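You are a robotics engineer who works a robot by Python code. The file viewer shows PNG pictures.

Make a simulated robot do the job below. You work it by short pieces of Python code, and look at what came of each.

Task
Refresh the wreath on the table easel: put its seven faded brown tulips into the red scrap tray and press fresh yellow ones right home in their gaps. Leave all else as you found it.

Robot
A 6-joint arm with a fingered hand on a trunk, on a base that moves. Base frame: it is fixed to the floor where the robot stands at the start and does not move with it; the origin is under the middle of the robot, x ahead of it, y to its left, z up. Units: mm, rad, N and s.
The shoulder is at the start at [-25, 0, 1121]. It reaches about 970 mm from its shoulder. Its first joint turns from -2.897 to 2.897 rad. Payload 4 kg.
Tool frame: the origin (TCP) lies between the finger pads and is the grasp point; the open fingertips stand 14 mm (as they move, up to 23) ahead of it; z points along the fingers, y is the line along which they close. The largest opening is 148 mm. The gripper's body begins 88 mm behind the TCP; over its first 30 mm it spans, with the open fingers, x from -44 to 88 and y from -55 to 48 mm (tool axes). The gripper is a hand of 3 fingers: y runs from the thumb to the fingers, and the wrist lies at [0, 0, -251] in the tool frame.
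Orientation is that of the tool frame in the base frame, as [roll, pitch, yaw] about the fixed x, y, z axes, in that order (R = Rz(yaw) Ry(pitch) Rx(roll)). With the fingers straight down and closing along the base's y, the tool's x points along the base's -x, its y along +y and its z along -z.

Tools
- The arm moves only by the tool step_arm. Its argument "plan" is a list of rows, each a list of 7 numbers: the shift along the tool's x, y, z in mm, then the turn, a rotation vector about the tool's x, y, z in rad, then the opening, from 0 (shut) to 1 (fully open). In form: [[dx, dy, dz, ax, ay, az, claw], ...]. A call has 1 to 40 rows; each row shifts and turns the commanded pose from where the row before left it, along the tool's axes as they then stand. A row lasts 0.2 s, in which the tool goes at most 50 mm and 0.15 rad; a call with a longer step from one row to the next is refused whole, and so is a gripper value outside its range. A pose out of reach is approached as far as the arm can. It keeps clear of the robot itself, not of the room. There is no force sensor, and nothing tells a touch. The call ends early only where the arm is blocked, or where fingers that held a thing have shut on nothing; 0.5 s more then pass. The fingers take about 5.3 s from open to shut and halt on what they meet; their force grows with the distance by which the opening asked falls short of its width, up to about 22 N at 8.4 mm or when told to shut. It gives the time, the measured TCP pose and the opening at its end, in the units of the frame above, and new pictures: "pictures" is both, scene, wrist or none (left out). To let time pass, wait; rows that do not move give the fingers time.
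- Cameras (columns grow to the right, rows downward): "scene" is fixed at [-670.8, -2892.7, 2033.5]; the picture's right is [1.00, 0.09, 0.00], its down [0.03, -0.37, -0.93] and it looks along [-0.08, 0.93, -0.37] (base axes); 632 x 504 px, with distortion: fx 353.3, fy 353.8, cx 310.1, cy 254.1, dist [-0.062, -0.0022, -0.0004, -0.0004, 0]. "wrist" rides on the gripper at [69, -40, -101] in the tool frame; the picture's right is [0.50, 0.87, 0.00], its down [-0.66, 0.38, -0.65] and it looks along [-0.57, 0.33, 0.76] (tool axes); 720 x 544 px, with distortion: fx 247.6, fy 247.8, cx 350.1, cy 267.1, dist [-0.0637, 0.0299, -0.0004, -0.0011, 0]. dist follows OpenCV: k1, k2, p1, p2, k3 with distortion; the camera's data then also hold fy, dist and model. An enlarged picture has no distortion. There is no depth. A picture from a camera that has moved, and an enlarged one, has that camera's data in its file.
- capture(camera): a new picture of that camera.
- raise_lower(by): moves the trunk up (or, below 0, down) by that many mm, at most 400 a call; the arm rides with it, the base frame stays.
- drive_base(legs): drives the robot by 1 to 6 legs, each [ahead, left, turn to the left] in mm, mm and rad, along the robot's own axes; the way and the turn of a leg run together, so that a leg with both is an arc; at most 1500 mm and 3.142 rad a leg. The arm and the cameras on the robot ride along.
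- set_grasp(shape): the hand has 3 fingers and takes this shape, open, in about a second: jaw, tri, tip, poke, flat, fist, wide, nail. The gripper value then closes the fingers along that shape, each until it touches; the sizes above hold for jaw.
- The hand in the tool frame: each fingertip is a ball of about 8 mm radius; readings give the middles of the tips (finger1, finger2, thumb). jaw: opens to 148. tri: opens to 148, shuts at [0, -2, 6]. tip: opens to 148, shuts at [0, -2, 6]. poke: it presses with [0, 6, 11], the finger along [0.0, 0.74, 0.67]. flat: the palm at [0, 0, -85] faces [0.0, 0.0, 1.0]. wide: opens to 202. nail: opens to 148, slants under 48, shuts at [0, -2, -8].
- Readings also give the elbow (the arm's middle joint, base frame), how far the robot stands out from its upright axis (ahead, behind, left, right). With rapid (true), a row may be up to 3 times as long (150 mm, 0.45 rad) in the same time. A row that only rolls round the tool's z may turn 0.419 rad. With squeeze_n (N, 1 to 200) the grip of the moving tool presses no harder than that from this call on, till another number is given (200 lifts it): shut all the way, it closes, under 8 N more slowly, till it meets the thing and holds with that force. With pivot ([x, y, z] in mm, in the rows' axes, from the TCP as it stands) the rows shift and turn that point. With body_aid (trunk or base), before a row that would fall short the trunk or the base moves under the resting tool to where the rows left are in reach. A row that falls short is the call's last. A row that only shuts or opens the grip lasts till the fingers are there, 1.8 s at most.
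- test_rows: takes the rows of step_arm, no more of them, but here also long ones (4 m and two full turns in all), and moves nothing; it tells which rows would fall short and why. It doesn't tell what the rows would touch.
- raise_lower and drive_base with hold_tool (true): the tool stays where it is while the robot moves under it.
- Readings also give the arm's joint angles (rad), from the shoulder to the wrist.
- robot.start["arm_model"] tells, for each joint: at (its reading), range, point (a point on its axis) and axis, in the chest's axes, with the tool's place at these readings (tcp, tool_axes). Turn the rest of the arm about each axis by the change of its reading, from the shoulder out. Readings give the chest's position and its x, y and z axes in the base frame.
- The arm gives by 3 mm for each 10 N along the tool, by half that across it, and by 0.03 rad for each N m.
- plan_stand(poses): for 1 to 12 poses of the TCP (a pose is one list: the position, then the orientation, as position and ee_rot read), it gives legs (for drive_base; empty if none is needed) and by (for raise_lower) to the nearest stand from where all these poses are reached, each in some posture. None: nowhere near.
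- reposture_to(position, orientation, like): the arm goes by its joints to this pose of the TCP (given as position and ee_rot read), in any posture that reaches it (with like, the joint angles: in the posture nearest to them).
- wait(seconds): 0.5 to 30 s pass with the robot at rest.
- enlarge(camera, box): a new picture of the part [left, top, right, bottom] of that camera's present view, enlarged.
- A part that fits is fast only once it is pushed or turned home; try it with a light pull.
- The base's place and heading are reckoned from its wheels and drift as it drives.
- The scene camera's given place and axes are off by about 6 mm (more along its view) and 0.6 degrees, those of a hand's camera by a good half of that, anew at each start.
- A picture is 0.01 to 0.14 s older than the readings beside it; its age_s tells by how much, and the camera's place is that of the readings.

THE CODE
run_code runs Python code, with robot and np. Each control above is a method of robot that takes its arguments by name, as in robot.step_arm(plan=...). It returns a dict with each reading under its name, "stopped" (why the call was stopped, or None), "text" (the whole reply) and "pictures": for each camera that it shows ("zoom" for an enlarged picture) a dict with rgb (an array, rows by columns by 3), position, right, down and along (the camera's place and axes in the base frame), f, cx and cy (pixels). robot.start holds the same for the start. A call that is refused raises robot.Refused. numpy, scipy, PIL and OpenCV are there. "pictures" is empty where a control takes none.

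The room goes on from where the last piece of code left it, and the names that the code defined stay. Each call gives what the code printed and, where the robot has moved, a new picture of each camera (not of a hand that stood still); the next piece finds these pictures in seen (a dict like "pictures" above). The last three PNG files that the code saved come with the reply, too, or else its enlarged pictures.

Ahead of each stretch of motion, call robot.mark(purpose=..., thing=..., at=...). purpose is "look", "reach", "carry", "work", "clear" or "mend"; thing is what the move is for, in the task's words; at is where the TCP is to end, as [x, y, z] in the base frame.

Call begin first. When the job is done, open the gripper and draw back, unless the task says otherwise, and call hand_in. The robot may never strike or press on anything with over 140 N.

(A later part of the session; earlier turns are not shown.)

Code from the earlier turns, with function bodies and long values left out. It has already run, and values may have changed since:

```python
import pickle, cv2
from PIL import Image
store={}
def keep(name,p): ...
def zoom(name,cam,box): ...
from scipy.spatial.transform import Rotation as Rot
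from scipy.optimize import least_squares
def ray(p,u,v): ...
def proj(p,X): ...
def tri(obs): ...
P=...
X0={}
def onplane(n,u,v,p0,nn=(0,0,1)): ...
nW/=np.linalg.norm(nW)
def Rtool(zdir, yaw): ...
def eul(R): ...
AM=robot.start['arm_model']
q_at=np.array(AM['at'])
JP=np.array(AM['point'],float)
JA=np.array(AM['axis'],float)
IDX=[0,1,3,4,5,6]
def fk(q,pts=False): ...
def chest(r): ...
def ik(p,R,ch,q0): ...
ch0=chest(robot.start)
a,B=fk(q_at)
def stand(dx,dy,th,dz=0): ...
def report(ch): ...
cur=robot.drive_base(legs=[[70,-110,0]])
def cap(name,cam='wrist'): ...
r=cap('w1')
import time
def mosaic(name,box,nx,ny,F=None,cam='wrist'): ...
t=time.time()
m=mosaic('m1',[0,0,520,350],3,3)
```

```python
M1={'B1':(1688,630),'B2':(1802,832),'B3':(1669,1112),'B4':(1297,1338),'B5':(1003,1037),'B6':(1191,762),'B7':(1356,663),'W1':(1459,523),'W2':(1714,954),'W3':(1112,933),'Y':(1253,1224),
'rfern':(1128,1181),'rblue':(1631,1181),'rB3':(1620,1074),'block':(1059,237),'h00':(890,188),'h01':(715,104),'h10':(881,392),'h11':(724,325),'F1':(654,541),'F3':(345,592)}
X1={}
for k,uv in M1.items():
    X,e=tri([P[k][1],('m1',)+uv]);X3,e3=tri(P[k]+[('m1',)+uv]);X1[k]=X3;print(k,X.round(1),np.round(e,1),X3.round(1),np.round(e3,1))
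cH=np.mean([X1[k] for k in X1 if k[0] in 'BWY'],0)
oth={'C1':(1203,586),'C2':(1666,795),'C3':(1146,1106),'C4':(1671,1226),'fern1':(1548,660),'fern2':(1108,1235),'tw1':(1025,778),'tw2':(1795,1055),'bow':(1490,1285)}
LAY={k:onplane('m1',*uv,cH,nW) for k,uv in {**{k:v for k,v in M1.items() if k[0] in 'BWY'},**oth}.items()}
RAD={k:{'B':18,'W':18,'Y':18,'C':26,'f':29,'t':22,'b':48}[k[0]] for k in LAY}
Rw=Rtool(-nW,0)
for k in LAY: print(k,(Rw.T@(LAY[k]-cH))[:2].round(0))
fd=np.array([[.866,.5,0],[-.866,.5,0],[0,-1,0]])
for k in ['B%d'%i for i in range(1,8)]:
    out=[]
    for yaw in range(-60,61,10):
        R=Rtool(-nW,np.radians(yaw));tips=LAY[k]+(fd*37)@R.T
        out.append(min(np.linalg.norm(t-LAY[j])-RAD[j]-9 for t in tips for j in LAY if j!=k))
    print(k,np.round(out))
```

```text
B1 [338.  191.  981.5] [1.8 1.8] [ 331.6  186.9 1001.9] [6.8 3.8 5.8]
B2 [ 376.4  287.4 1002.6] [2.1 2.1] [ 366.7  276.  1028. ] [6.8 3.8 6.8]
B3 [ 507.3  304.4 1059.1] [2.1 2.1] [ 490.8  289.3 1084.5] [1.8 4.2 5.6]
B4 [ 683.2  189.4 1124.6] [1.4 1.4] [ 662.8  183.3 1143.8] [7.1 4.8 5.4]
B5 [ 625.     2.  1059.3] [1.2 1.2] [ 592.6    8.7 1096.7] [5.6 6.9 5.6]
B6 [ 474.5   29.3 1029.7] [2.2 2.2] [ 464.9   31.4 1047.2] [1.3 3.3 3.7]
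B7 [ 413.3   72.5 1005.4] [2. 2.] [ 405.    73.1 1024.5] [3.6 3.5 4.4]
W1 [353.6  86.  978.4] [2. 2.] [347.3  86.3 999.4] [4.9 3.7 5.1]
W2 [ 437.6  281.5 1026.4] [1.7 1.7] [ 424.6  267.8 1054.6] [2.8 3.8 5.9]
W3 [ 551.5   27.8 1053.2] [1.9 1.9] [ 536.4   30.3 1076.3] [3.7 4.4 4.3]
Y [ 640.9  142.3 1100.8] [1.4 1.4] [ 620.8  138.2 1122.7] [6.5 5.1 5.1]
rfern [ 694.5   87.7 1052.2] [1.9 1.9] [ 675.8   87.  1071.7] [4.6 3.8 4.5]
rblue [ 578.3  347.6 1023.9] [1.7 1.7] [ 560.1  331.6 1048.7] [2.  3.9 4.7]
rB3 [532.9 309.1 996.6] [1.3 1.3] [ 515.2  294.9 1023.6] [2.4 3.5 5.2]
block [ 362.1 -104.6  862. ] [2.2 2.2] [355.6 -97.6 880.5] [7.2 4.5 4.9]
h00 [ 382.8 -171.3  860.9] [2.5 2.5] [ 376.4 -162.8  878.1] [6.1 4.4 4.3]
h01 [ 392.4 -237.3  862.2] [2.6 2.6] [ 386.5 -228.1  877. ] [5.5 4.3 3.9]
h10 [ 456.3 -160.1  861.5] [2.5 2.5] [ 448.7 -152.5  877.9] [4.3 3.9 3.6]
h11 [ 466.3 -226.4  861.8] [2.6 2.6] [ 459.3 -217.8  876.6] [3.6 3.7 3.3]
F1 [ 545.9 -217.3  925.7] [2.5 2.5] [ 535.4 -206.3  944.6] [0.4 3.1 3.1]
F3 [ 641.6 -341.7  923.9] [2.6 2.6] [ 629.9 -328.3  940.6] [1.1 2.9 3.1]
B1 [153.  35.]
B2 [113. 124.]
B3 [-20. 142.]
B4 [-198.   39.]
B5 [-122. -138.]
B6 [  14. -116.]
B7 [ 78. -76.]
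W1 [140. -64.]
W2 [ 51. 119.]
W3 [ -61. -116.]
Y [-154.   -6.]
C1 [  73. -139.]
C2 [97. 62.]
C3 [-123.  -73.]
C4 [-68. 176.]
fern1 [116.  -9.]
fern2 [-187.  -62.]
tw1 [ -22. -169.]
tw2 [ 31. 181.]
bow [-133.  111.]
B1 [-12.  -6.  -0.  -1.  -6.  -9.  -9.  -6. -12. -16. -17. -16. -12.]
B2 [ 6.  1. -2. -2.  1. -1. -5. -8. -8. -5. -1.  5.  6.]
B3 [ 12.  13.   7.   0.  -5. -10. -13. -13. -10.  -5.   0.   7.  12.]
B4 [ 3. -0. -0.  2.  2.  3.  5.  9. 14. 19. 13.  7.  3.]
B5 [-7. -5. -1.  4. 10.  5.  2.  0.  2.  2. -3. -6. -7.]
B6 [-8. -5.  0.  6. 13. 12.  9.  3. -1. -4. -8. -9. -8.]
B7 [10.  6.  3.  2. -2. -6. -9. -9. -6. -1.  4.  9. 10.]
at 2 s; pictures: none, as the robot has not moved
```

```python
from scipy.spatial.transform import Slerp
from scipy.ndimage import gaussian_filter1d
def meas(r=None):
    r=r or cur;return np.array(r['position'],float),Rot.from_euler('xyz',r['ee_rot']).as_matrix()
cmd=dict(p=meas()[0],R=meas()[1],c=1.0)
def path(wps,acc=16.,wmax=0.135,start=None):
    """wps: (pos,R,vmax mm/row,blend mm). returns poses, one per row"""
    p0,R0=start or (cmd['p'],cmd['R'])
    Ps=[p0]+[np.array(w[0],float) for w in wps];Rs=Rot.from_matrix([R0]+[w[1] for w in wps])
    L=[max(np.linalg.norm(Ps[i+1]-Ps[i]),1e-3) for i in range(len(wps))];S=np.r_[0,np.cumsum(L)]
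    s=np.linspace(0,S[-1],max(int(S[-1]*2),50));pp=np.array([np.interp(s,S,np.array(Ps)[:,k]) for k in range(3)]).T
    for i in range(1,len(wps)):
        b=wps[i-1][3]
        if b<=0: continue
        b1=min(b,L[i-1]*(0.5 if i>1 else .95));b2=min(b,L[i]*(0.5 if i<len(wps)-1 else .95))
        m=(s>S[i]-b1)&(s<S[i]+b2);u=((s[m]-S[i]+b1)/(b1+b2))[:,None]
        A=Ps[i]+(Ps[i-1]-Ps[i])*b1/L[i-1];C=Ps[i]+(Ps[i+1]-Ps[i])*b2/L[i]
        pp[m]=(1-u)**2*A+2*u*(1-u)*Ps[i]+u*u*C
    sl=Slerp(S,Rs);rr=sl(np.clip(s,0,S[-1]))
    dp=np.linalg.norm(np.diff(pp,axis=0),axis=1);da=(rr[:-1].inv()*rr[1:]).magnitude()
    d=np.maximum(np.maximum(dp,da*46/wmax),1e-6);seg=np.clip(np.searchsorted(S,s,side='right')-1,0,len(wps)-1)
    v=np.array([wps[k][2] for k in seg],float);v[0]=v[-1]=0.5
    for i in range(1,len(v)): v[i]=min(v[i],np.sqrt(v[i-1]**2+2*acc*d[i-1]))
    for i in range(len(v)-2,-1,-1): v[i]=min(v[i],np.sqrt(v[i+1]**2+2*acc*d[i]))
    T=np.r_[0,np.cumsum(2*d/(v[1:]+v[:-1]))];n=max(1,int(np.ceil(T[-1])));tt=np.linspace(0,T[-1],n+1)[1:]
    si=np.clip(np.interp(tt,T,s),0,S[-1])
    return [(np.array([np.interp(x,s,pp[:,k]) for k in range(3)]),sl(x).as_matrix()) for x in si]
def rows_of(ps,claw):
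    p,R=cmd['p'],cmd['R'];rows=[];cl=np.broadcast_to(claw,(len(ps),))
    for (a,B),c in zip(ps,cl):
        rows.append([float(x) for x in np.r_[R.T@(a-p),Rot.from_matrix(R.T@B).as_rotvec(),c]]);p,R=a,B
    return rows
LOG=[]
def run(ps,claw=None,**kw):
    global cur
    claw=cmd['c'] if claw is None else claw
    rows=rows_of(ps,claw);assert len(rows)<=40,len(rows)
    cur=robot.step_arm(plan=rows,**kw);cmd.update(p=ps[-1][0].copy(),R=ps[-1][1].copy(),c=rows[-1][6])
    p,R=meas();LOG.append((dict(cmd),{k:v for k,v in cur.items() if k!='pictures'}))
    print('t',cur['time_s'],'rows',len(rows),'stopped',cur['stopped'],'pos',p,'err(tool)',(cmd['R'].T@(p-cmd['p'])).round(1),'rot',Rot.from_matrix(cmd['R'].T@R).as_rotvec().round(3),'w',cur['gripper_width'],'tips',cur['fingertips'])
    if cur['stopped']: print(cur['text'])
    return cur
def check(ps):
    q=np.array(cur['joint angles']);ch=chest(cur);Q=[q];E=[]
    for a,B in ps:
        q,e=ik(a,B,ch,q);Q.append(q);E.append(e)
    Q=np.array(Q)[:,IDX];print('ik err',round(max(E),1),'min',Q.min(0).round(2),'max',Q.max(0).round(2),'step',np.abs(np.diff(Q,axis=0)).max(0).round(2));return max(E)
YAW={'B7':-58,'B6':-15,'B5':-20,'B4':25,'B3':-55,'B2':-62,'B1':-38}
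R7=Rtool(-nW,np.radians(YAW['B7']));g=LAY['B7']+nW*100
ps=path([(g,R7,32,0)]);check(ps)
robot.mark(purpose='reach',thing='faded brown tulip 1',at=[float(x) for x in LAY['B7']])
run(ps,50/148);print(cur['text'])
m=mosaic('m2',[60,0,660,400],3,3);Image.fromarray(m['rgb']).save('m2.jpg',quality=92)
```

```text
ik err 0.0 min [-0.64 -0.35  1.48 -0.38  0.66 -1.01] max [-0.55 -0.14  2.35 -0.06  1.69  0.32] step [0.02 0.03 0.09 0.07 0.09 0.16]
t 5.2 rows 14 stopped None pos [ 368.5   57.6 1116.3] err(tool) [-1.8 -0.1 -0.4] rot [-0.001 -0.001 -0.001] w 48.8 tips [[28.8, 16.8, 5.3], [-28.0, 16.7, 6.2], [-0.3, -33.3, 6.1]]
time_s: 5.2
position: [368.5, 57.6, 1116.3]
ee_rot: [2.746, 0.125, 2.105]
gripper_width: 48.8
shape: jaw
fingertips: [[28.8, 16.8, 5.3], [-28.0, 16.7, 6.2], [-0.3, -33.3, 6.1]]
joint angles: [-0.641, -0.335, 0.0, 2.349, -0.377, 0.661, 0.314]
elbow: [23.0, -161.3, 1492.7]
joints allow a turn about the tool's z of: [2.618, -3.316]
trunk travel left (down, up): [-271.0, 45.0]
robot x, y, heading: [68.3, -112.7, -0.002]
stands out: [347.0, 280.0, 359.0, 260.0]
chest position: [13.7, -109.1, 1125.4]
chest axes: [[0.9907, -0.0032, -0.136], [0.0032, 1.0, 0.0], [0.136, -0.0004, 0.9907]]
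at 5 s; pictures: scene, wrist, 037_zoom.png, 038_zoom.png, 039_zoom.png
```

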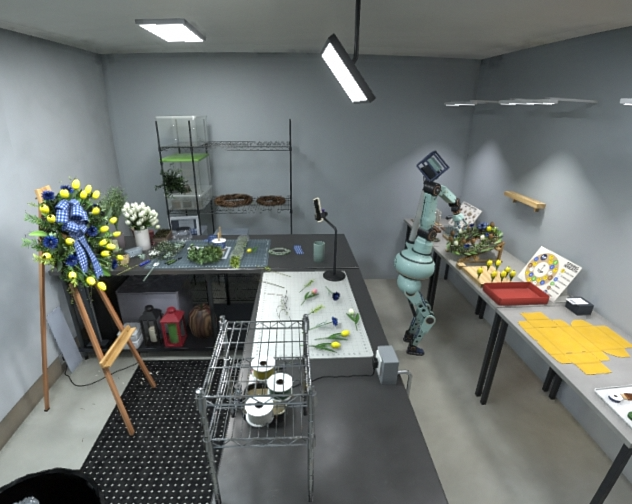

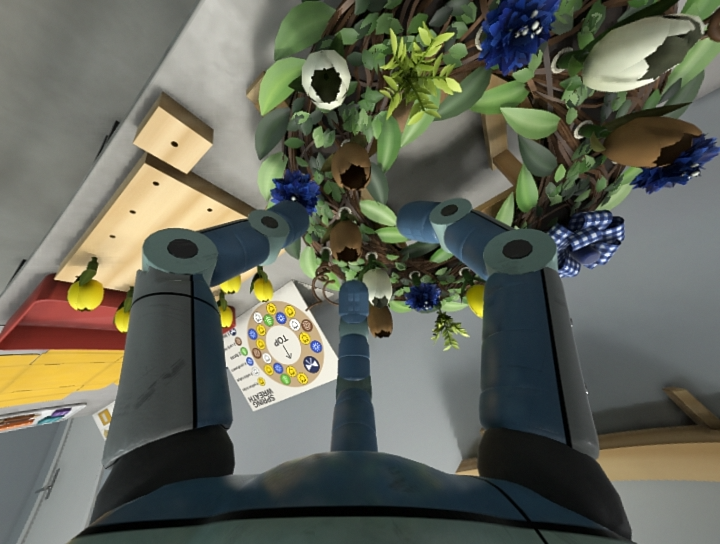

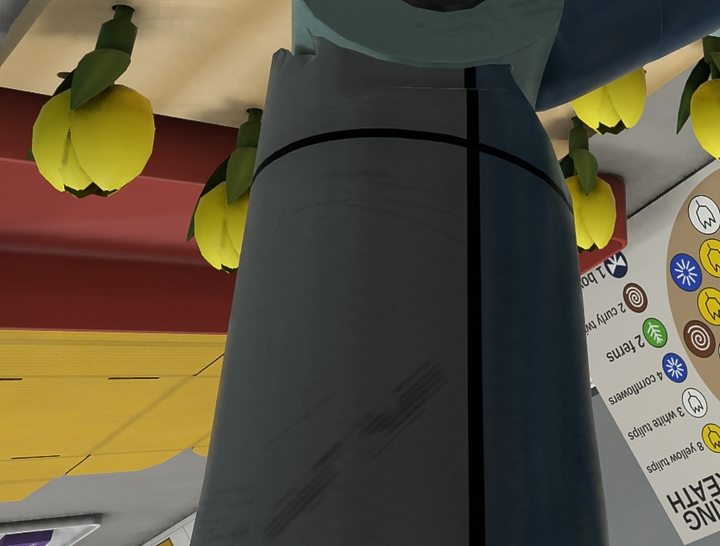

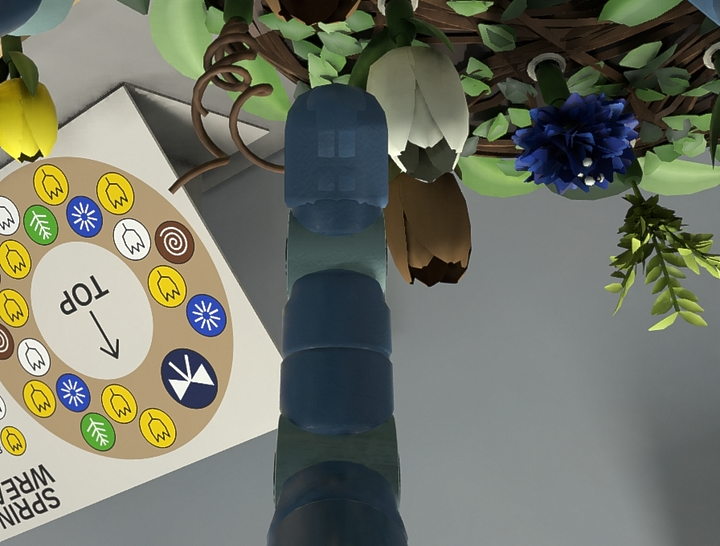

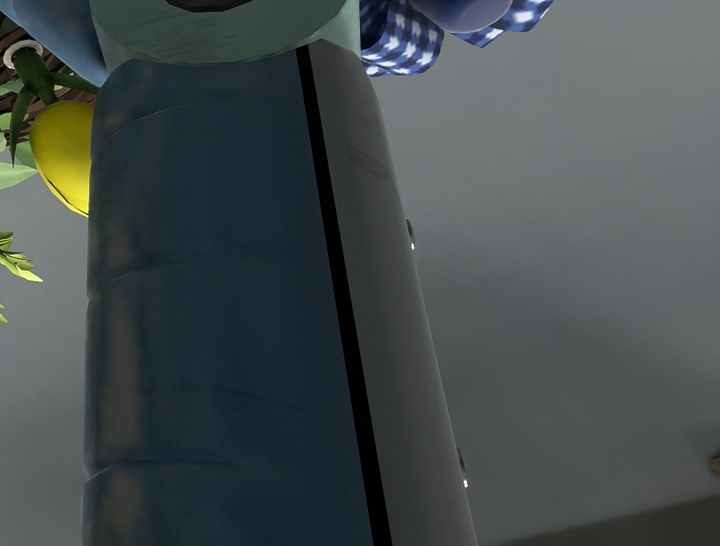

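View /workdir/runs/start0/m2.jpg

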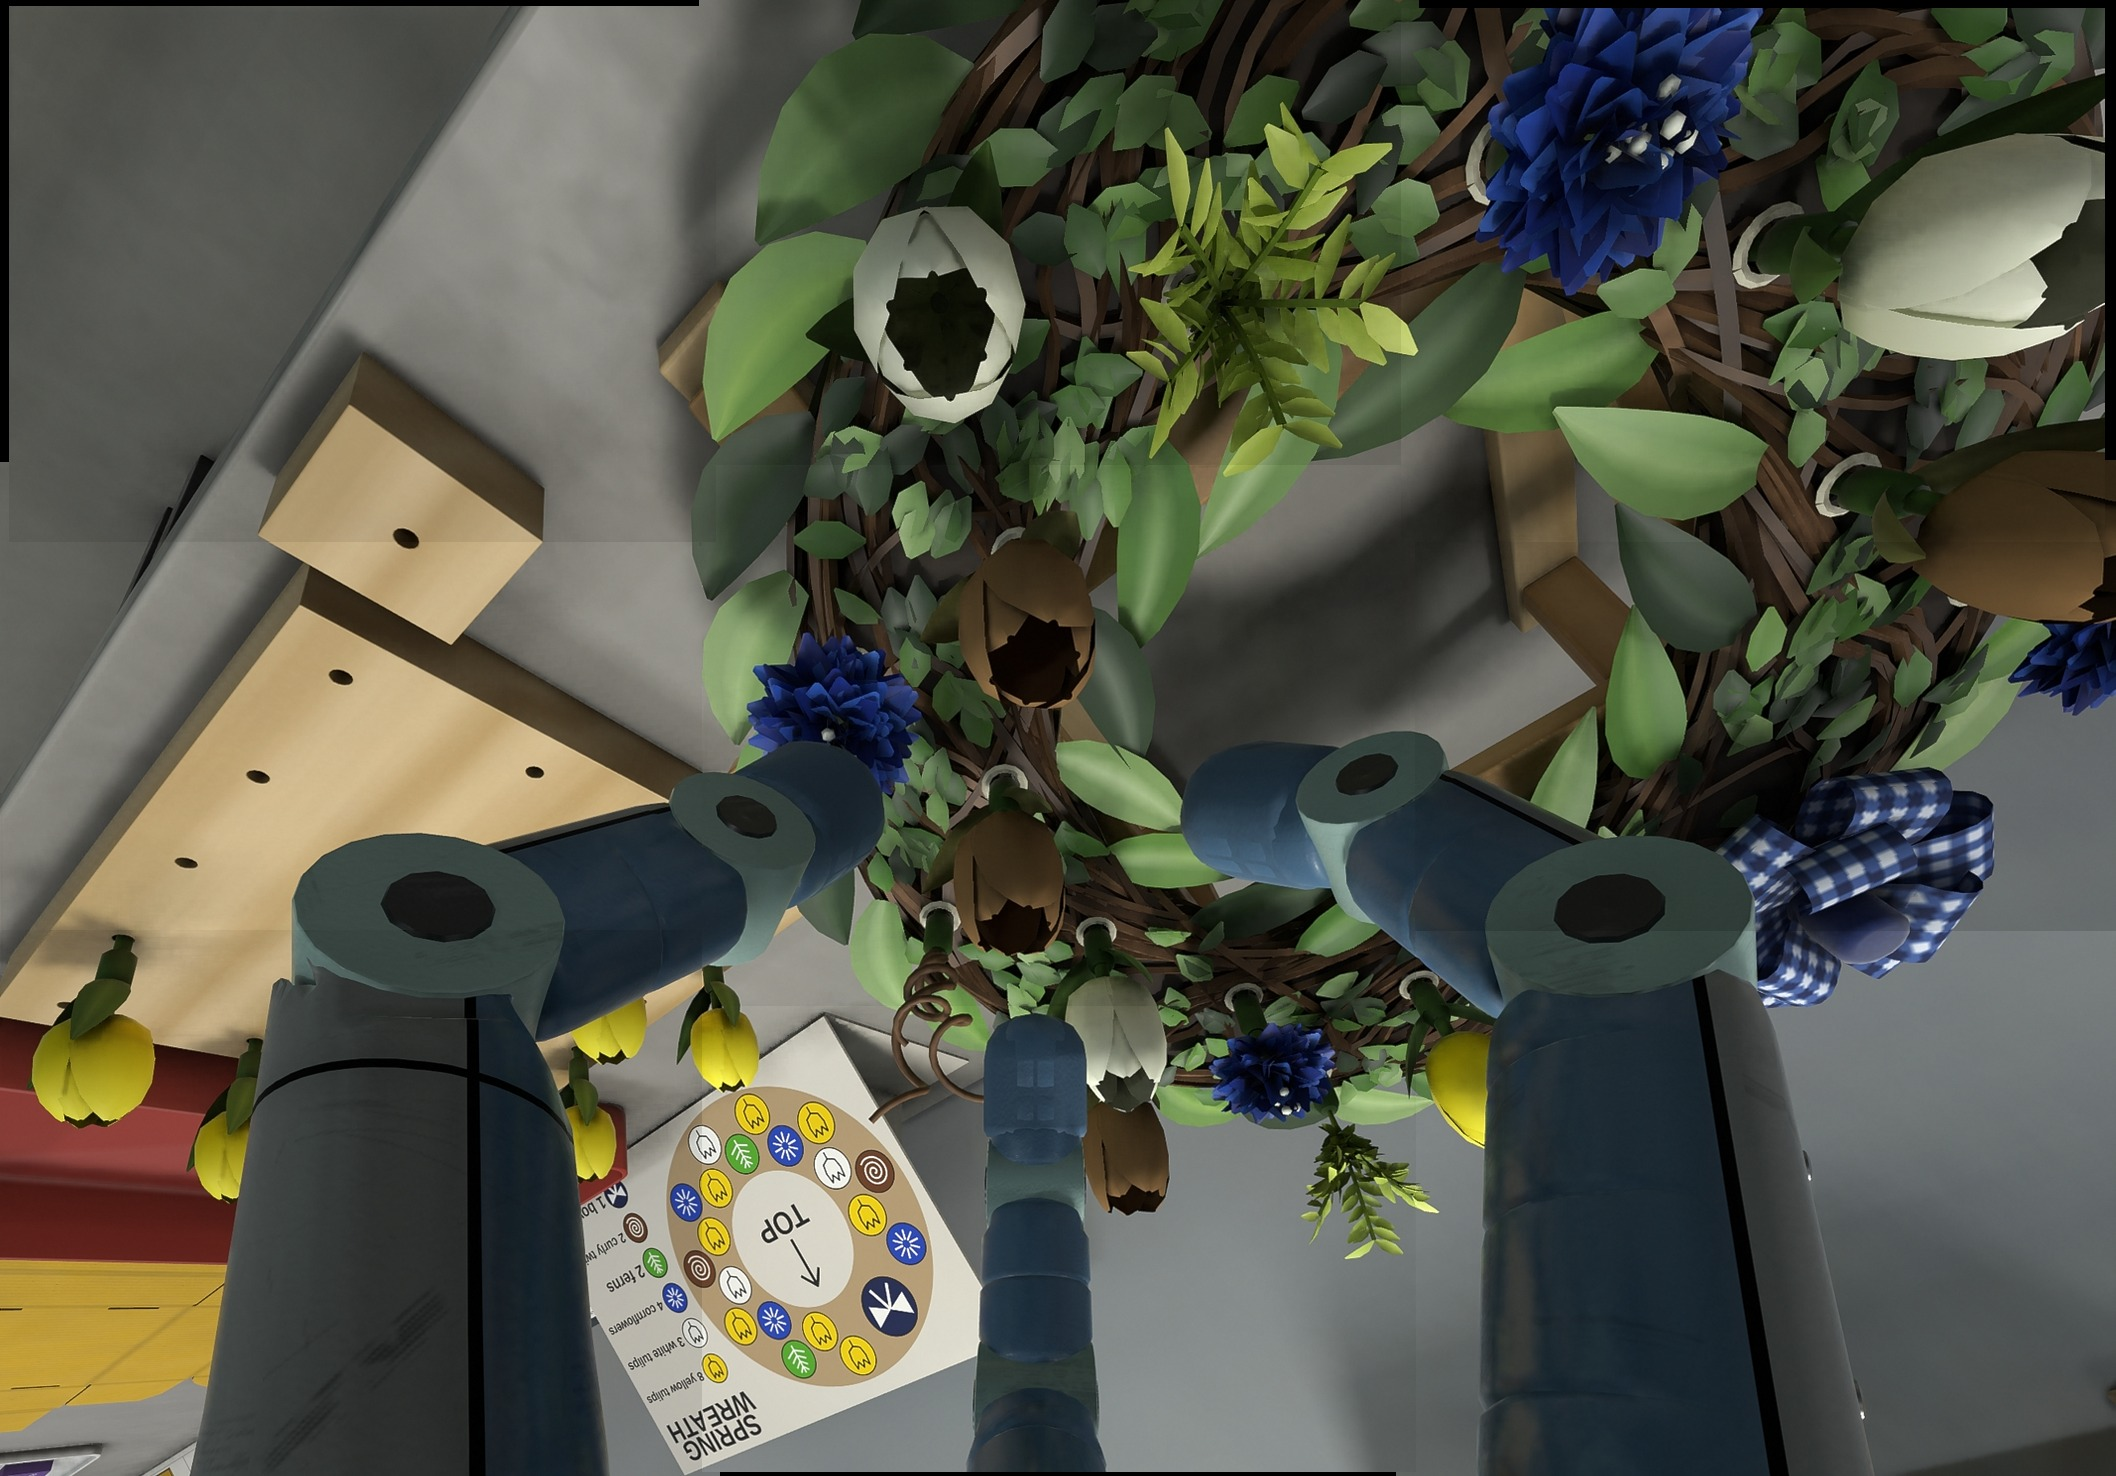

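```python
def blank(): Image.new('RGB',(8,8)).save('x.png')
def toolpose(p): return p['tcp'].astype(float),Rot.from_euler('xyz',p['rot']).as_matrix()
def camR(p):
    U,_,V=np.linalg.svd(np.c_[p['right'],p['down'],p['along']]);return U@V
for n in ['m1','m2']:
    p=store[n];t,R=toolpose(p);print(n,R.T@(p['position']-t),(R.T@camR(p)).T.round(4).tolist(),p['f'],p['cx'],p['cy']);print(proj(p,t+p['tips']@R.T))
sift=cv2.SIFT_create(contrastThreshold=0.015)
cS=cH-nW*65;RES=0.3;HALF=800
def ortho(n,c,Rp,res=RES,half=HALF):
    p=store[n];K=np.array([[p['f'],0,p['cx']],[0,p['f'],p['cy']],[0,0,1]]);Rc=camR(p)
    o=c-(Rp[:,0]+Rp[:,1])*half*res
    H=K@Rc.T@np.c_[Rp[:,0]*res,Rp[:,1]*res,o-p['position']]
    im=cv2.warpPerspective(p['rgb'],H,(2*half,2*half),flags=cv2.INTER_LINEAR|cv2.WARP_INVERSE_MAP)
    yy,xx=np.mgrid[:2*half,:2*half];im[(H[2,0]*xx+H[2,1]*yy+H[2,2])<=0]=0
    return im,H
FE={}
def feats(n):
    im,H=ortho(n,cS,Rw);g=cv2.GaussianBlur(cv2.cvtColor(im,cv2.COLOR_RGB2GRAY),(0,0),1.0)
    kp=sift.detect(g,None);seenp={}
    for k in kp:
        if k.size<22: k.angle=0;seenp[(round(k.pt[0]),round(k.pt[1]))]=k
    kp,de=sift.compute(g,list(seenp.values()));xy=np.array([k.pt for k in kp])-0.25
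    h=np.c_[xy,np.ones(len(xy))]@H.T;de=np.sqrt(de/(de.sum(1,keepdims=True)+1e-9))
    FE[n]=dict(xy=xy,uv=h[:,:2]/h[:,2:],de=de.astype(np.float32))
def rays(p,uv):
    d=np.c_[(uv[:,0]-p['cx'])/p['f'],(uv[:,1]-p['cy'])/p['f'],np.ones(len(uv))]@camR(p).T;return d/np.linalg.norm(d,axis=1,keepdims=True)
MT={}
def match(a,b):
    A,B=FE[a],FE[b];S=A['de']@B['de'].T
    da,db=rays(store[a],A['uv']),rays(store[b],B['uv']);oa,ob=store[a]['position'],store[b]['position']
    far=(np.abs(A['xy'][:,None,0]-B['xy'][None,:,0])>150)|(np.abs(A['xy'][:,None,1]-B['xy'][None,:,1])>150);S[far]=0
    j=S.argmax(1);i=np.arange(len(j));s1=S[i,j];mut=S.argmax(0)[j]==i;S[i,j]=0;s2=S.max(1)
    ok=mut&(np.sqrt(np.maximum(2-2*s1,0))<0.7*np.sqrt(2-2*s2))&(s1>0.93);i,j=i[ok],j[ok]
    c=np.cross(da[i],db[j]);e=(c@(ob-oa))/np.linalg.norm(c,axis=1);ok=np.abs(e)<8
    MT[a,b]=np.c_[i[ok],j[ok]];return e[ok]
for n in['m1','m2']:feats(n)
e=match('m1','m2');print(len(e),np.percentile(e,[5,25,50,75,95]))
M2={'W1':(939,313),'B7':(1027,624),'B6':(1010,881),'W3':(1116,1043),'block':(405,538),'h00':(341,677),'h01':(258,776),'h10':(535,772)}
for k,uv in M2.items():
    X,e=tri([('m1',)+M1[k],('m2',)+uv]);print(k,X.round(1),np.round(e,1))
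blank()
```

```text
m1 [ 68.394 -40.418 -99.156] [[0.4987, 0.8668, 0.0004], [-0.6563, 0.378, -0.653], [-0.5661, 0.3253, 0.7574]] 971.2 1376.4076334398917 1110.4736145574857
[[2041.609  744.012]
 [1380.499 1392.696]
 [ 716.241  740.544]]
m2 [  69.702  -39.257 -100.375] [[0.4997, 0.8662, 0.0009], [-0.6555, 0.3789, -0.6533], [-0.5662, 0.3259, 0.7571]] 845.2 1022.763025210084 970.7
[[1219.122  824.604]
 [1021.337 1056.272]
 [ 817.159  822.556]]
218 [-3.417 -3.123 -2.727 -2.265 -1.696]
W1 [352.7  86.6 977.4] [1.7 1.7]
B7 [ 412.8   72.7 1002.1] [1. 1.]
B6 [ 474.7   29.5 1026. ] [1.3 1.3]
W3 [ 545.2   28.5 1060.8] [1.9 1.9]
block [ 362.  -105.8  858.8] [1.6 1.6]
h00 [ 382.8 -172.7  858.6] [1.8 1.8]
h01 [ 392.7 -239.8  858.6] [1.9 1.9]
h10 [ 456.2 -160.6  860.3] [2.1 2.1]
at 5 s; pictures: x.png
```

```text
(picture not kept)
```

```python
from scipy.sparse import lil_matrix
VIEWS=['m1','m2']
MAN={k:{'m1':M1[k],'m2':M2[k]} for k in ['block','h00','h01','h10']}
MAN['blkc1']={'m1':(997,111),'m2':(259,535)};MAN['blkc2']={'m1':(1141,181),'m2':(350,405)};MAN['blkc3']={'m1':(1114,349),'m2':(543,541)};MAN['blkc4']={'m1':(981,288),'m2':(452,644)};MAN['brdc']={'m1':(949,148),'m2':(299,602)}
MAN['cardblue']={'m1':(184,820),'m2':(785,1145)};MAN['cardfern']={'m1':(367.5,850),'m2':(741,1153)};MAN['cardblue2']={'m1':(88,1033),'m2':(906,1244)}
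TOOLOBS=[('m2',np.array([-28.6,16.5,6.]),0,1035.,2.5)]   # view, tool point, axis, pixel, sigma px
C0=np.array([69.28,-40.,-100.2]);RC0=np.array([[0.5,0.866,0],[-0.6557,0.3786,-0.6532],[-0.5657,0.3266,0.7572]]).T
HE=np.zeros(6);DV={}
def ba(verbose=True,sp=0.35,sr=0.0008):
    global HE,PTS,C0,RC0
    C0=np.mean([toolpose(store[n])[1].T@(store[n]['position']-store[n]['tcp']) for n in VIEWS],0)
    RC0=Rot.from_matrix([toolpose(store[n])[1].T@camR(store[n]) for n in VIEWS]).mean().as_matrix()
    par={}
    def fd_(x):
        while par.setdefault(x,x)!=x: x=par[x]
        return x
    for (a,b),m in MT.items():
        if a in VIEWS and b in VIEWS:
            for i,j in m: par[fd_((a,i))]=fd_((b,j))
    tr={}
    for x in list(par): tr.setdefault(fd_(x),[]).append(x)
    T=[{n:FE[n]['uv'][i] for n,i in t} for t in tr.values() if len({n for n,_ in t})==len(t)]
    T+=[{n:u for n,u in t.items() if n in VIEWS} for t in MAN.values()];T=[t for t in T if len(t)>1]
    vi=np.array([VIEWS.index(n) for t in T for n in t]);pi=np.array([k for k,t in enumerate(T) for n in t]);uv=np.array([t[n] for t in T for n in t],float)
    F=np.array([store[n]['f'] for n in VIEWS])[vi];xy=(uv-np.array([[store[n]['cx'],store[n]['cy']] for n in VIEWS])[vi])/F[:,None]
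    b=np.c_[xy,np.ones(len(xy))];b/=np.linalg.norm(b,axis=1,keepdims=True)
    Rn=np.array([camR(store[n]) for n in VIEWS]);On=np.array([store[n]['position'] for n in VIEWS]);nv=len(VIEWS)
    w=np.ones(len(vi));dist=np.full(len(vi),300.)
    def solve(x):
        dv=x[6:].reshape(nv,6);R=Rn@Rot.from_rotvec(x[3:6]+dv[:,3:]).as_matrix();O=On+np.einsum('nij,nj->ni',Rn,x[:3]+dv[:,:3])
        d=np.einsum('nij,nj->ni',R[vi],b);M=(np.eye(3)-d[:,:,None]*d[:,None,:])*((w*300/dist)**2)[:,None,None]
        A=np.zeros((len(T),3,3));B=np.zeros((len(T),3));np.add.at(A,pi,M);np.add.at(B,pi,np.einsum('nij,nj->ni',M,O[vi]))
        X=np.linalg.solve(A+1e-12*np.eye(3),B[...,None])[...,0];v=X[pi]-O[vi];L=np.linalg.norm(v,axis=1)
        return X,np.cross(v/L[:,None],d),L
    def res(x):
        X,e,L=solve(x);dv=x[6:].reshape(nv,6);ex=[]
        for n,pt,ax,px,sg in TOOLOBS:
            c=Rot.from_rotvec(x[3:6]).as_matrix().T@(RC0.T@(pt-C0)-x[:3]);p=store[n];ex.append((p['f']*c[ax]/c[2]+(p['cx'],p['cy'])[ax]-px)/sg)
        return np.r_[(e*w[:,None]).ravel()/0.001,x[:3]/2.5,x[3:6]/0.005,(dv[:,:3]/sp).ravel(),(dv[:,3:]/sr).ravel(),ex]
    x=np.r_[HE,np.concatenate([DV.get(n,np.zeros(6)) for n in VIEWS])];sc=np.tile([1,1,1,.003,.003,.003],nv+1)
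    for it,c in enumerate([0.006,0.003,0.0015,0.001,0.0007,0.0007]):
        for _ in range(3):
            X,e,L=solve(x);dist=np.clip(L,80,1500);w=1/(1+(np.linalg.norm(e,axis=1)/c)**2)+1e-4
        r0=res(x);J=np.array([(res(x+1e-3*sc*(np.arange(len(x))==k))-r0)/1e-3 for k in range(len(x))]).T
        Hs=J.T@J;x=x-sc*np.linalg.solve(Hs,J.T@r0)
    X,e,L=solve(x);en=np.linalg.norm(e,axis=1);HE=x[:6];sd=np.sqrt(np.diag(np.linalg.inv(Hs)))*sc
    bad=np.zeros(len(T));np.maximum.at(bad,pi,en);PTS=(X,T,bad)
    for k,n in enumerate(VIEWS): DV[n]=x[6+6*k:12+6*k]
    print('tracks',len(T),'med err mrad',round(np.median(en)*1e3,2),'HE',HE[:3].round(2),(HE[3:]*1e3).round(1),'sd',sd[:3].round(2),(sd[3:6]*1e3).round(1))
    if verbose:
        for k,n in enumerate(VIEWS): print(' ',n,(vi==k).sum(),DV[n][:3].round(2),(DV[n][3:]*1e3).round(1))
def cor(n):
    p=dict(store[n]);d=HE+DV.get(p.get('view',n),np.zeros(6));R=camR(p);p['position']=p['position']+R@d[:3];R=R@Rot.from_rotvec(d[3:]).as_matrix()
    p['right'],p['down'],p['along']=R.T;return p
def ctri(obs):
    A=np.zeros((3,3));b=np.zeros(3);rs=[ray(cor(n),*uv) for n,uv in obs.items()]
    for o,d in rs:
        M=np.eye(3)-np.outer(d,d);A+=M;b+=M@o
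    X=np.linalg.solve(A,b); return X,np.array([np.linalg.norm(np.cross(X-o,d)) for o,d in rs])
ba()
for k,uv in M2.items(): print(k,*ctri({'m1':M1[k],'m2':uv}))
for k,o in {'rW2':{'m1':(1660,932),'m2':(1768,245)},'rB3':{'m1':(1620,1074),'m2':(1848,486)},'rY':{'m1':(1252,1172),'m2':(1421,986)}}.items(): print(k,*ctri(o))
X,T,bad=PTS;Xg=X[(bad<0.001)&(np.abs((X-cS)@nW+22)<20)&(np.linalg.norm(X-cS,axis=1)<260)];print(len(Xg),np.linalg.svd(Xg-Xg.mean(0))[1:])
```

```text
tracks 230 med err mrad 0.12 HE [-1.15  1.03  4.49] [-0.  -4.3 -2.3] sd [0.64 1.26 1.5 ] [2.3 2.9 3.8]
  m1 230 [ 0.17 -0.04 -0.11] [-0.1  0.3 -0.1]
  m2 230 [-0.03  0.06  0.19] [ 0.1 -0.3  0. ]
W1 [356.789  84.313 975.283] [0.236 0.236]
B7 [ 416.653   70.407 1000.19 ] [0.553 0.553]
B6 [ 478.155   27.248 1024.468] [0.26 0.26]
W3 [ 548.808   26.239 1058.988] [0.207 0.207]
block [ 364.961 -107.014  860.842] [0.149 0.149]
h00 [ 385.544 -173.583  860.387] [0.069 0.069]
h01 [ 395.275 -240.342  860.374] [0.09 0.09]
h10 [ 458.924 -162.386  860.825] [0.186 0.186]
rW2 [464.174 282.188 965.504] [0.057 0.057]
rB3 [534.403 304.577 997.043] [0.036 0.036]
rY [ 661.256  143.071 1045.609] [0.43 0.43]
144 (array([1566.593,  838.864,   30.599]), array([[-0.479, -0.837, -0.263],
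       [ 0.78 , -0.544,  0.31 ],
       [ 0.403,  0.057, -0.913]]))
at 5 s; pictures: none, as the robot has not moved
```

```python
Hd={k:ctri({'m1':M1[k],'m2':M2[k]})[0] for k in ['W1','B7','B6','W3']}
Rg=[np.array(x) for x in ([464.174,282.188,965.504],[534.403,304.577,997.043],[661.256,143.071,1045.609])]
D=np.r_[np.array(list(Hd.values()))-np.mean(list(Hd.values()),0),np.array(Rg)-np.mean(Rg,0)];n_=np.linalg.svd(D)[2][2];print(n_,D@n_)
nW=np.array([-0.402,-0.048,0.914]);nW/=np.linalg.norm(nW)
print([round(v@nW,1) for v in Hd.values()],[round(v@nW,1) for v in Rg])
def cplane(n,uv,p0,nn):
    o,d=ray(cor(n),*uv);return o+d*((p0-o)@nn)/(d@nn)
cH=np.mean(list(Hd.values()),0);cRg=np.mean(Rg,0)
LAY={k:cplane('m1',uv,cH,nW) for k,uv in {**{k:v for k,v in M1.items() if k[0] in 'BWY'},**oth}.items()}
Rw2=Rtool(-nW,0)
for k,(n,uv) in {'W2':('m1',(1660,932)),'B3':('m1',(1620,1074)),'Y':('m1',(1252,1172)),'B4':('m1',(1291,1275)),'B2':('m1',(1736,823)),'B6':('m2',(1005,783)),'W3':('m2',(1097,932))}.items():
    r_=cplane(n,uv,cRg,nW);print(k,LAY[k],r_,Rw2.T@(LAY[k]-r_))
```

```text
[-0.41  -0.052  0.911] [ 0.626 -0.491 -1.345  1.21   0.595 -0.597  0.001]
[np.float64(744.2), np.float64(743.6), np.float64(743.1), np.float64(746.3)] [np.float64(682.6), np.float64(682.1), np.float64(683.2)]
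W2 [ 440.916  279.575 1022.641] [464.134 282.216 965.556] [ -1.726   0.338 -61.658]
B3 [ 510.575  302.747 1054.496] [534.163 304.226 997.512] [ -1.335   1.498 -61.658]
Y [ 639.333  139.32  1102.544] [ 661.645  142.784 1045.104] [ -2.706  -0.477 -61.658]
B4 [ 682.952  186.613 1124.213] [ 704.661  189.461 1066.475] [ -3.372   0.147 -61.658]
B2 [379.968 286.71  996.21 ] [403.281 288.906 939.143] [ -1.627   0.782 -61.658]
B6 [ 477.781   27.461 1025.615] [498.915  31.311 967.677] [ -3.99   -0.849 -61.658]
W3 [ 549.877   26.076 1057.252] [571.084  30.624 999.382] [ -3.903  -1.55  -61.658]
at 5 s; pictures: none, as the robot has not moved
```

```python
def zoomv(name,view,box,cam='wrist'):
    p=zoom(name,cam,box);p['view']=view;p['tcp']=np.array(cur['position']);p['rot']=np.array(cur['ee_rot']);return p
a=zoomv('z2a','m2',[540,10,720,180]);b=zoomv('z2b','m2',[290,125,410,215])
Image.fromarray(a['rgb']).save('a.png');Image.fromarray(b['rgb']).save('b.png')
c=np.concatenate([cv2.resize(store['sB']['rgb'][70:260,195:415],None,fx=2.5,fy=2.5,interpolation=cv2.INTER_CUBIC),cv2.resize(store['sA']['rgb'][150:340,265:495],None,fx=2.5,fy=2.5,interpolation=cv2.INTER_CUBIC)],1);Image.fromarray(c).save('c.png')
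```

```text
at 5 s; pictures: a.png, b.png, c.png
```

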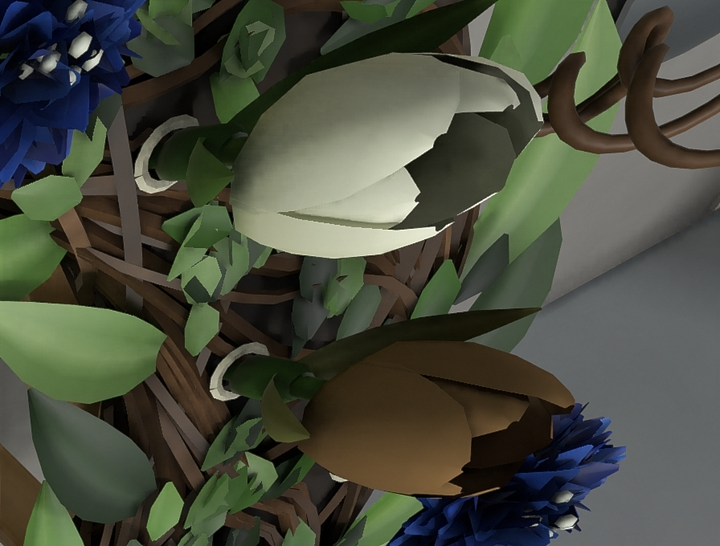

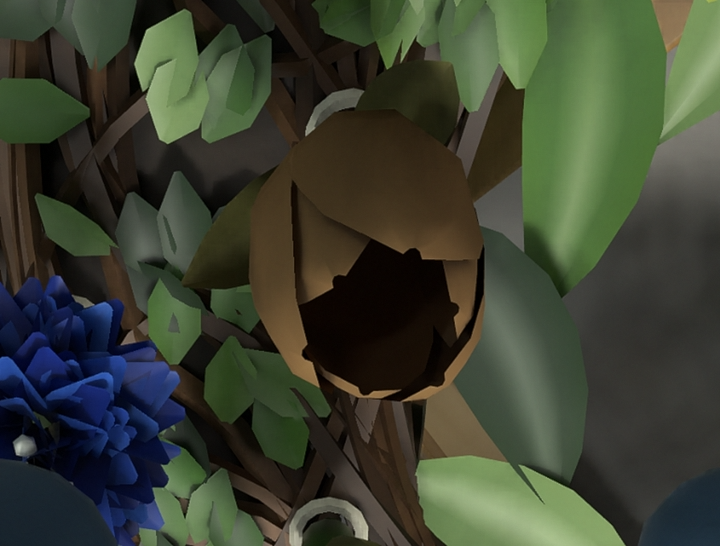

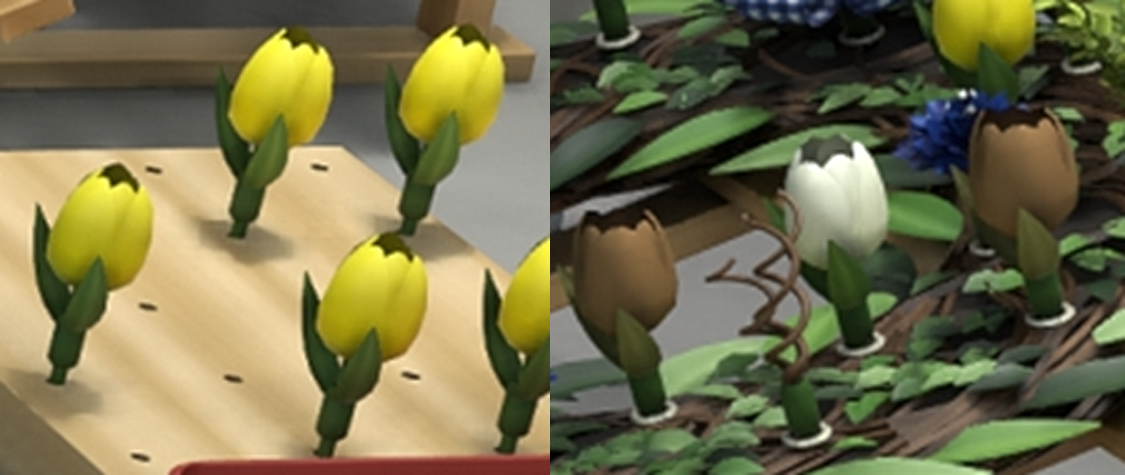

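```python
def sync(show=False):
    p=robot.capture(camera='wrist')['pictures']['wrist'];Rc=camR(p)@RC0.T;t,R=meas()
    Rm=Rot.from_matrix([Rc,R]).mean().as_matrix();tc=np.array(p['position'])-Rm@C0
    if show: print('cam-derived',tc,'reading',t,'cmd',cmd['p'])
    cmd.update(p=(tc+t)/2,R=Rm)
def hold(n): return [(cmd['p'].copy(),cmd['R'].copy())]*n
def L3(x): return [float(v) for v in x]
r7=cplane('z2b',(350,134),cRg,nW);print(r7,Rw2.T@(Hd['B7']-r7))
sync(True)
R7=Rtool(-nW,np.radians(YAW['B7']));g=Hd['B7']+nW*6+Rw2[:,0]*1.2
ps=path([(g+nW*45,R7,25,15),(g,R7,14,0)],acc=12);check(ps)
run(ps)
a=zoomv('z3a','v3',[240,120,470,330]);Image.fromarray(a['rgb']).save('a.png')
```

```text
[437.99   73.571 943.1  ] [ -3.456  -0.203 -60.931]
cam-derived [ 368.389   58.399 1117.013] reading [ 368.5   57.6 1116.3] cmd [ 367.796   59.233 1115.766]
ik err 0.0 min [-0.64 -0.34  2.35 -0.79  0.36  0.31] max [-0.59 -0.    2.39 -0.38  0.66  0.72] step [0.01 0.07 0.01 0.09 0.06 0.09]
t 7.3 rows 8 stopped None pos [ 412.    70.7 1003. ] err(tool) [ 1.4 -1.4  1.6] rot [-0.001  0.002 -0.004] w 48.8 tips [[28.8, 16.8, 5.3], [-28.0, 16.7, 6.2], [-0.3, -33.3, 6.1]]
at 7 s; pictures: scene, wrist, a.png
```

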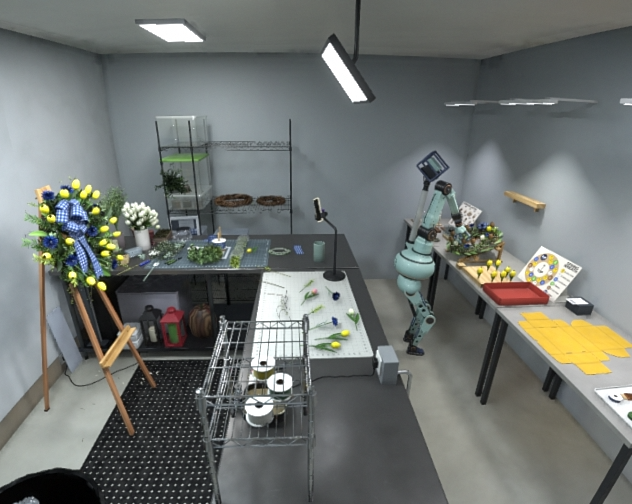

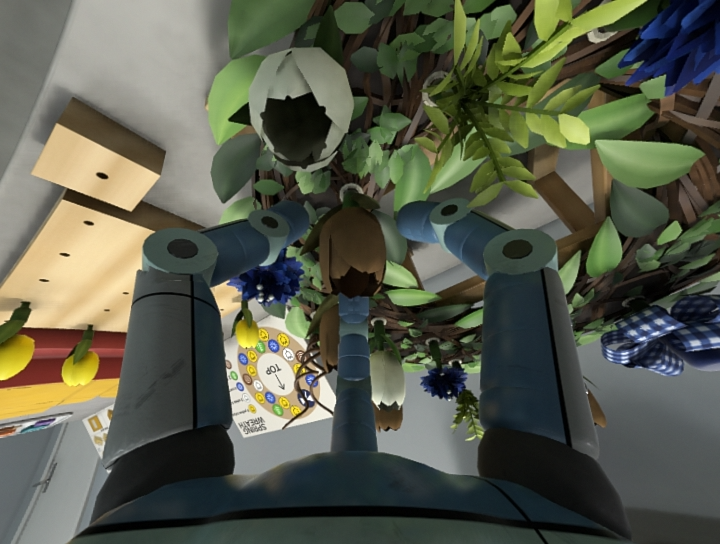

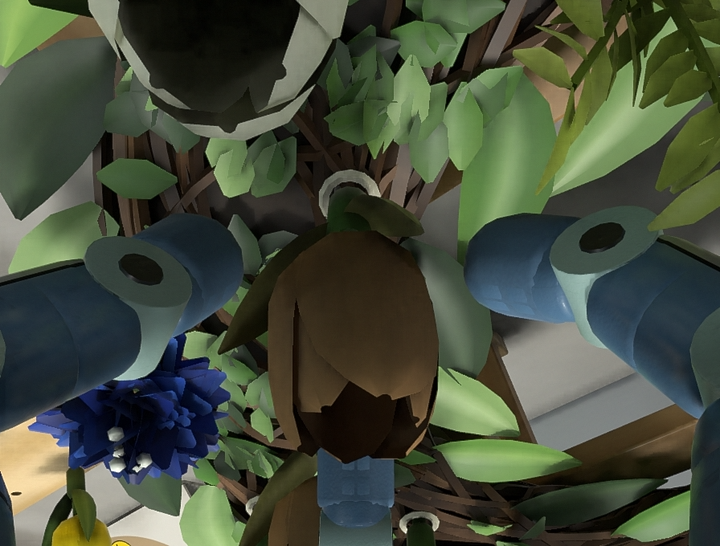

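```python
def view(name,box=(60,0,660,400),nx=3,ny=3,wreath=True,doba=True):
    m=mosaic(name,list(box),nx,ny);Image.fromarray(m['rgb']).save(name+'.jpg',quality=92)
    if wreath:
        feats(name)
        near=sorted([v for v in VIEWS if v in FE],key=lambda v:np.linalg.norm(store[v]['position']-m['position']))[:7]
        print(name,'matches',{v:len(match(v,name)) for v in set(near+['m1'])})
    VIEWS.append(name)
    if doba: ba(False)
view('v3');ba()
print(ctri({'m1':M1['B7'],'m2':M2['B7'],'z3a':(353,345)}),ctri({'z2b':(350,134),'z3a':(349,198)}))
sync(True)
robot.mark(purpose='reach',thing='faded brown tulip 1',at=L3(cmd['p']))
run(hold(1),0,squeeze_n=18)
a=zoomv('z3b','v3b',[240,120,470,330]);Image.fromarray(a['rgb']).save('a.png')
```

```text
v3 matches {'m1': 20, 'm2': 175}
tracks 385 med err mrad 0.13 HE [-1.76  0.79  4.84] [ 0.6 -3.4 -3.3] sd [0.61 1.25 1.39] [2.  2.7 3.5]
tracks 385 med err mrad 0.13 HE [-1.76  0.79  4.85] [ 0.6 -3.4 -3.3] sd [0.61 1.25 1.39] [2.  2.7 3.5]
  m1 241 [ 0.22  0.04 -0.22] [-0.2  0.6 -0.2]
  m2 376 [ 0.03 -0.34  0.33] [ 0.5 -0.4  0. ]
  v3 185 [-0.13  0.31 -0.02] [-0.2 -0.1  0.1]
(array([416.551,  70.046, 999.467]), array([0.705, 0.543, 0.316])) (array([438.621,  73.515, 940.949]), array([0.127, 0.127]))
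cam-derived [ 412.605   71.237 1003.842] reading [ 412.    70.7 1003. ] cmd [ 413.142   70.131 1005.193]
t 8.7 rows 1 stopped None pos [ 413.2   70.  1003.3] err(tool) [-1.2  0.1  0.4] rot [ 0.001 -0.002  0.001] w 30.6 tips [[19.4, 10.4, 6.7], [-19.4, 12.2, 6.4], [-0.1, -22.7, 5.6]]
at 9 s; pictures: scene, wrist, a.png
```

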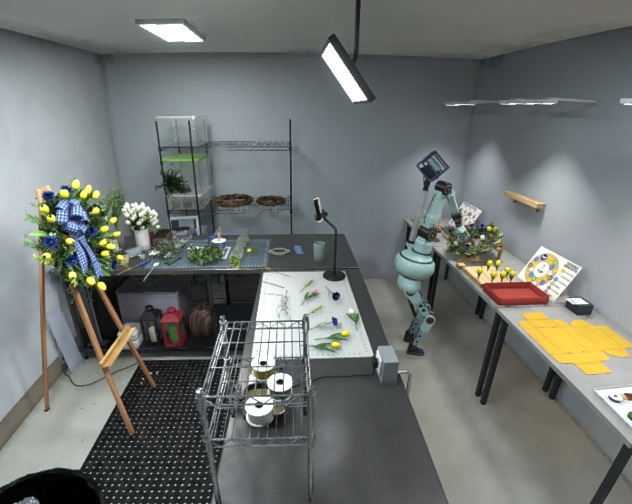

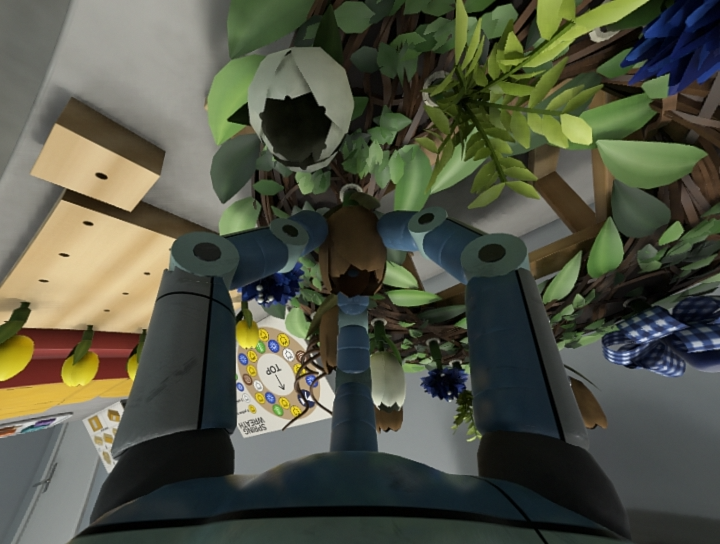

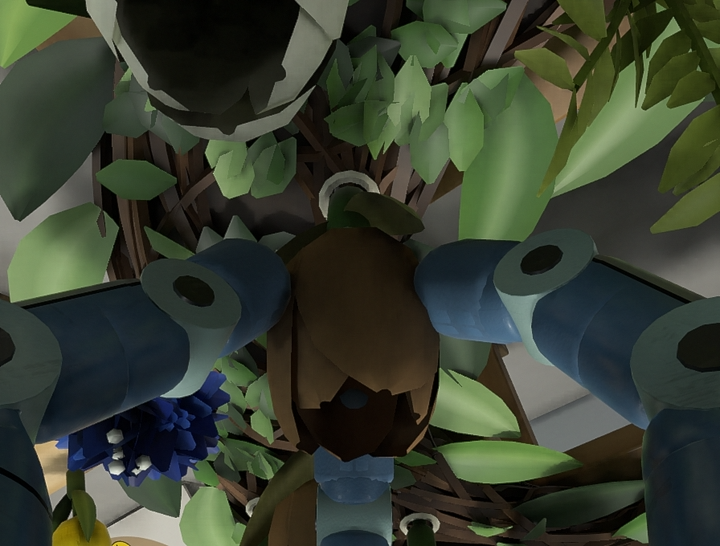

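```python
sync(True);GR={'B7':(cmd['p'].copy(),cmd['R'].copy())}
g=cmd['p'].copy();R=cmd['R'].copy()
robot.mark(purpose='work',thing='faded brown tulip 1, pulled out of the wreath',at=L3(g+nW*70))
ps=path([(g+nW*20,R,7,0),(g+nW*70,R,20,0)],acc=10);run(ps)
a=zoomv('z4a','v4',[260,110,450,310]);Image.fromarray(a['rgb']).save('a.png')
b=zoom('s4','scene',[440,205,520,269]);Image.fromarray(b['rgb']).save('b.png')
```

```text
cam-derived [ 412.665   70.783 1002.316] reading [ 413.2   70.  1003.3] cmd [ 412.303   70.968 1003.421]
t 10.6 rows 8 stopped None pos [ 384.    65.9 1068.5] err(tool) [-0.9 -0.6 -1.9] rot [-0.001  0.001 -0.   ] w 30.6 tips [[19.4, 10.4, 6.7], [-19.4, 12.2, 6.4], [-0.1, -22.7, 5.6]]
at 11 s; pictures: scene, wrist, a.png, b.png
```

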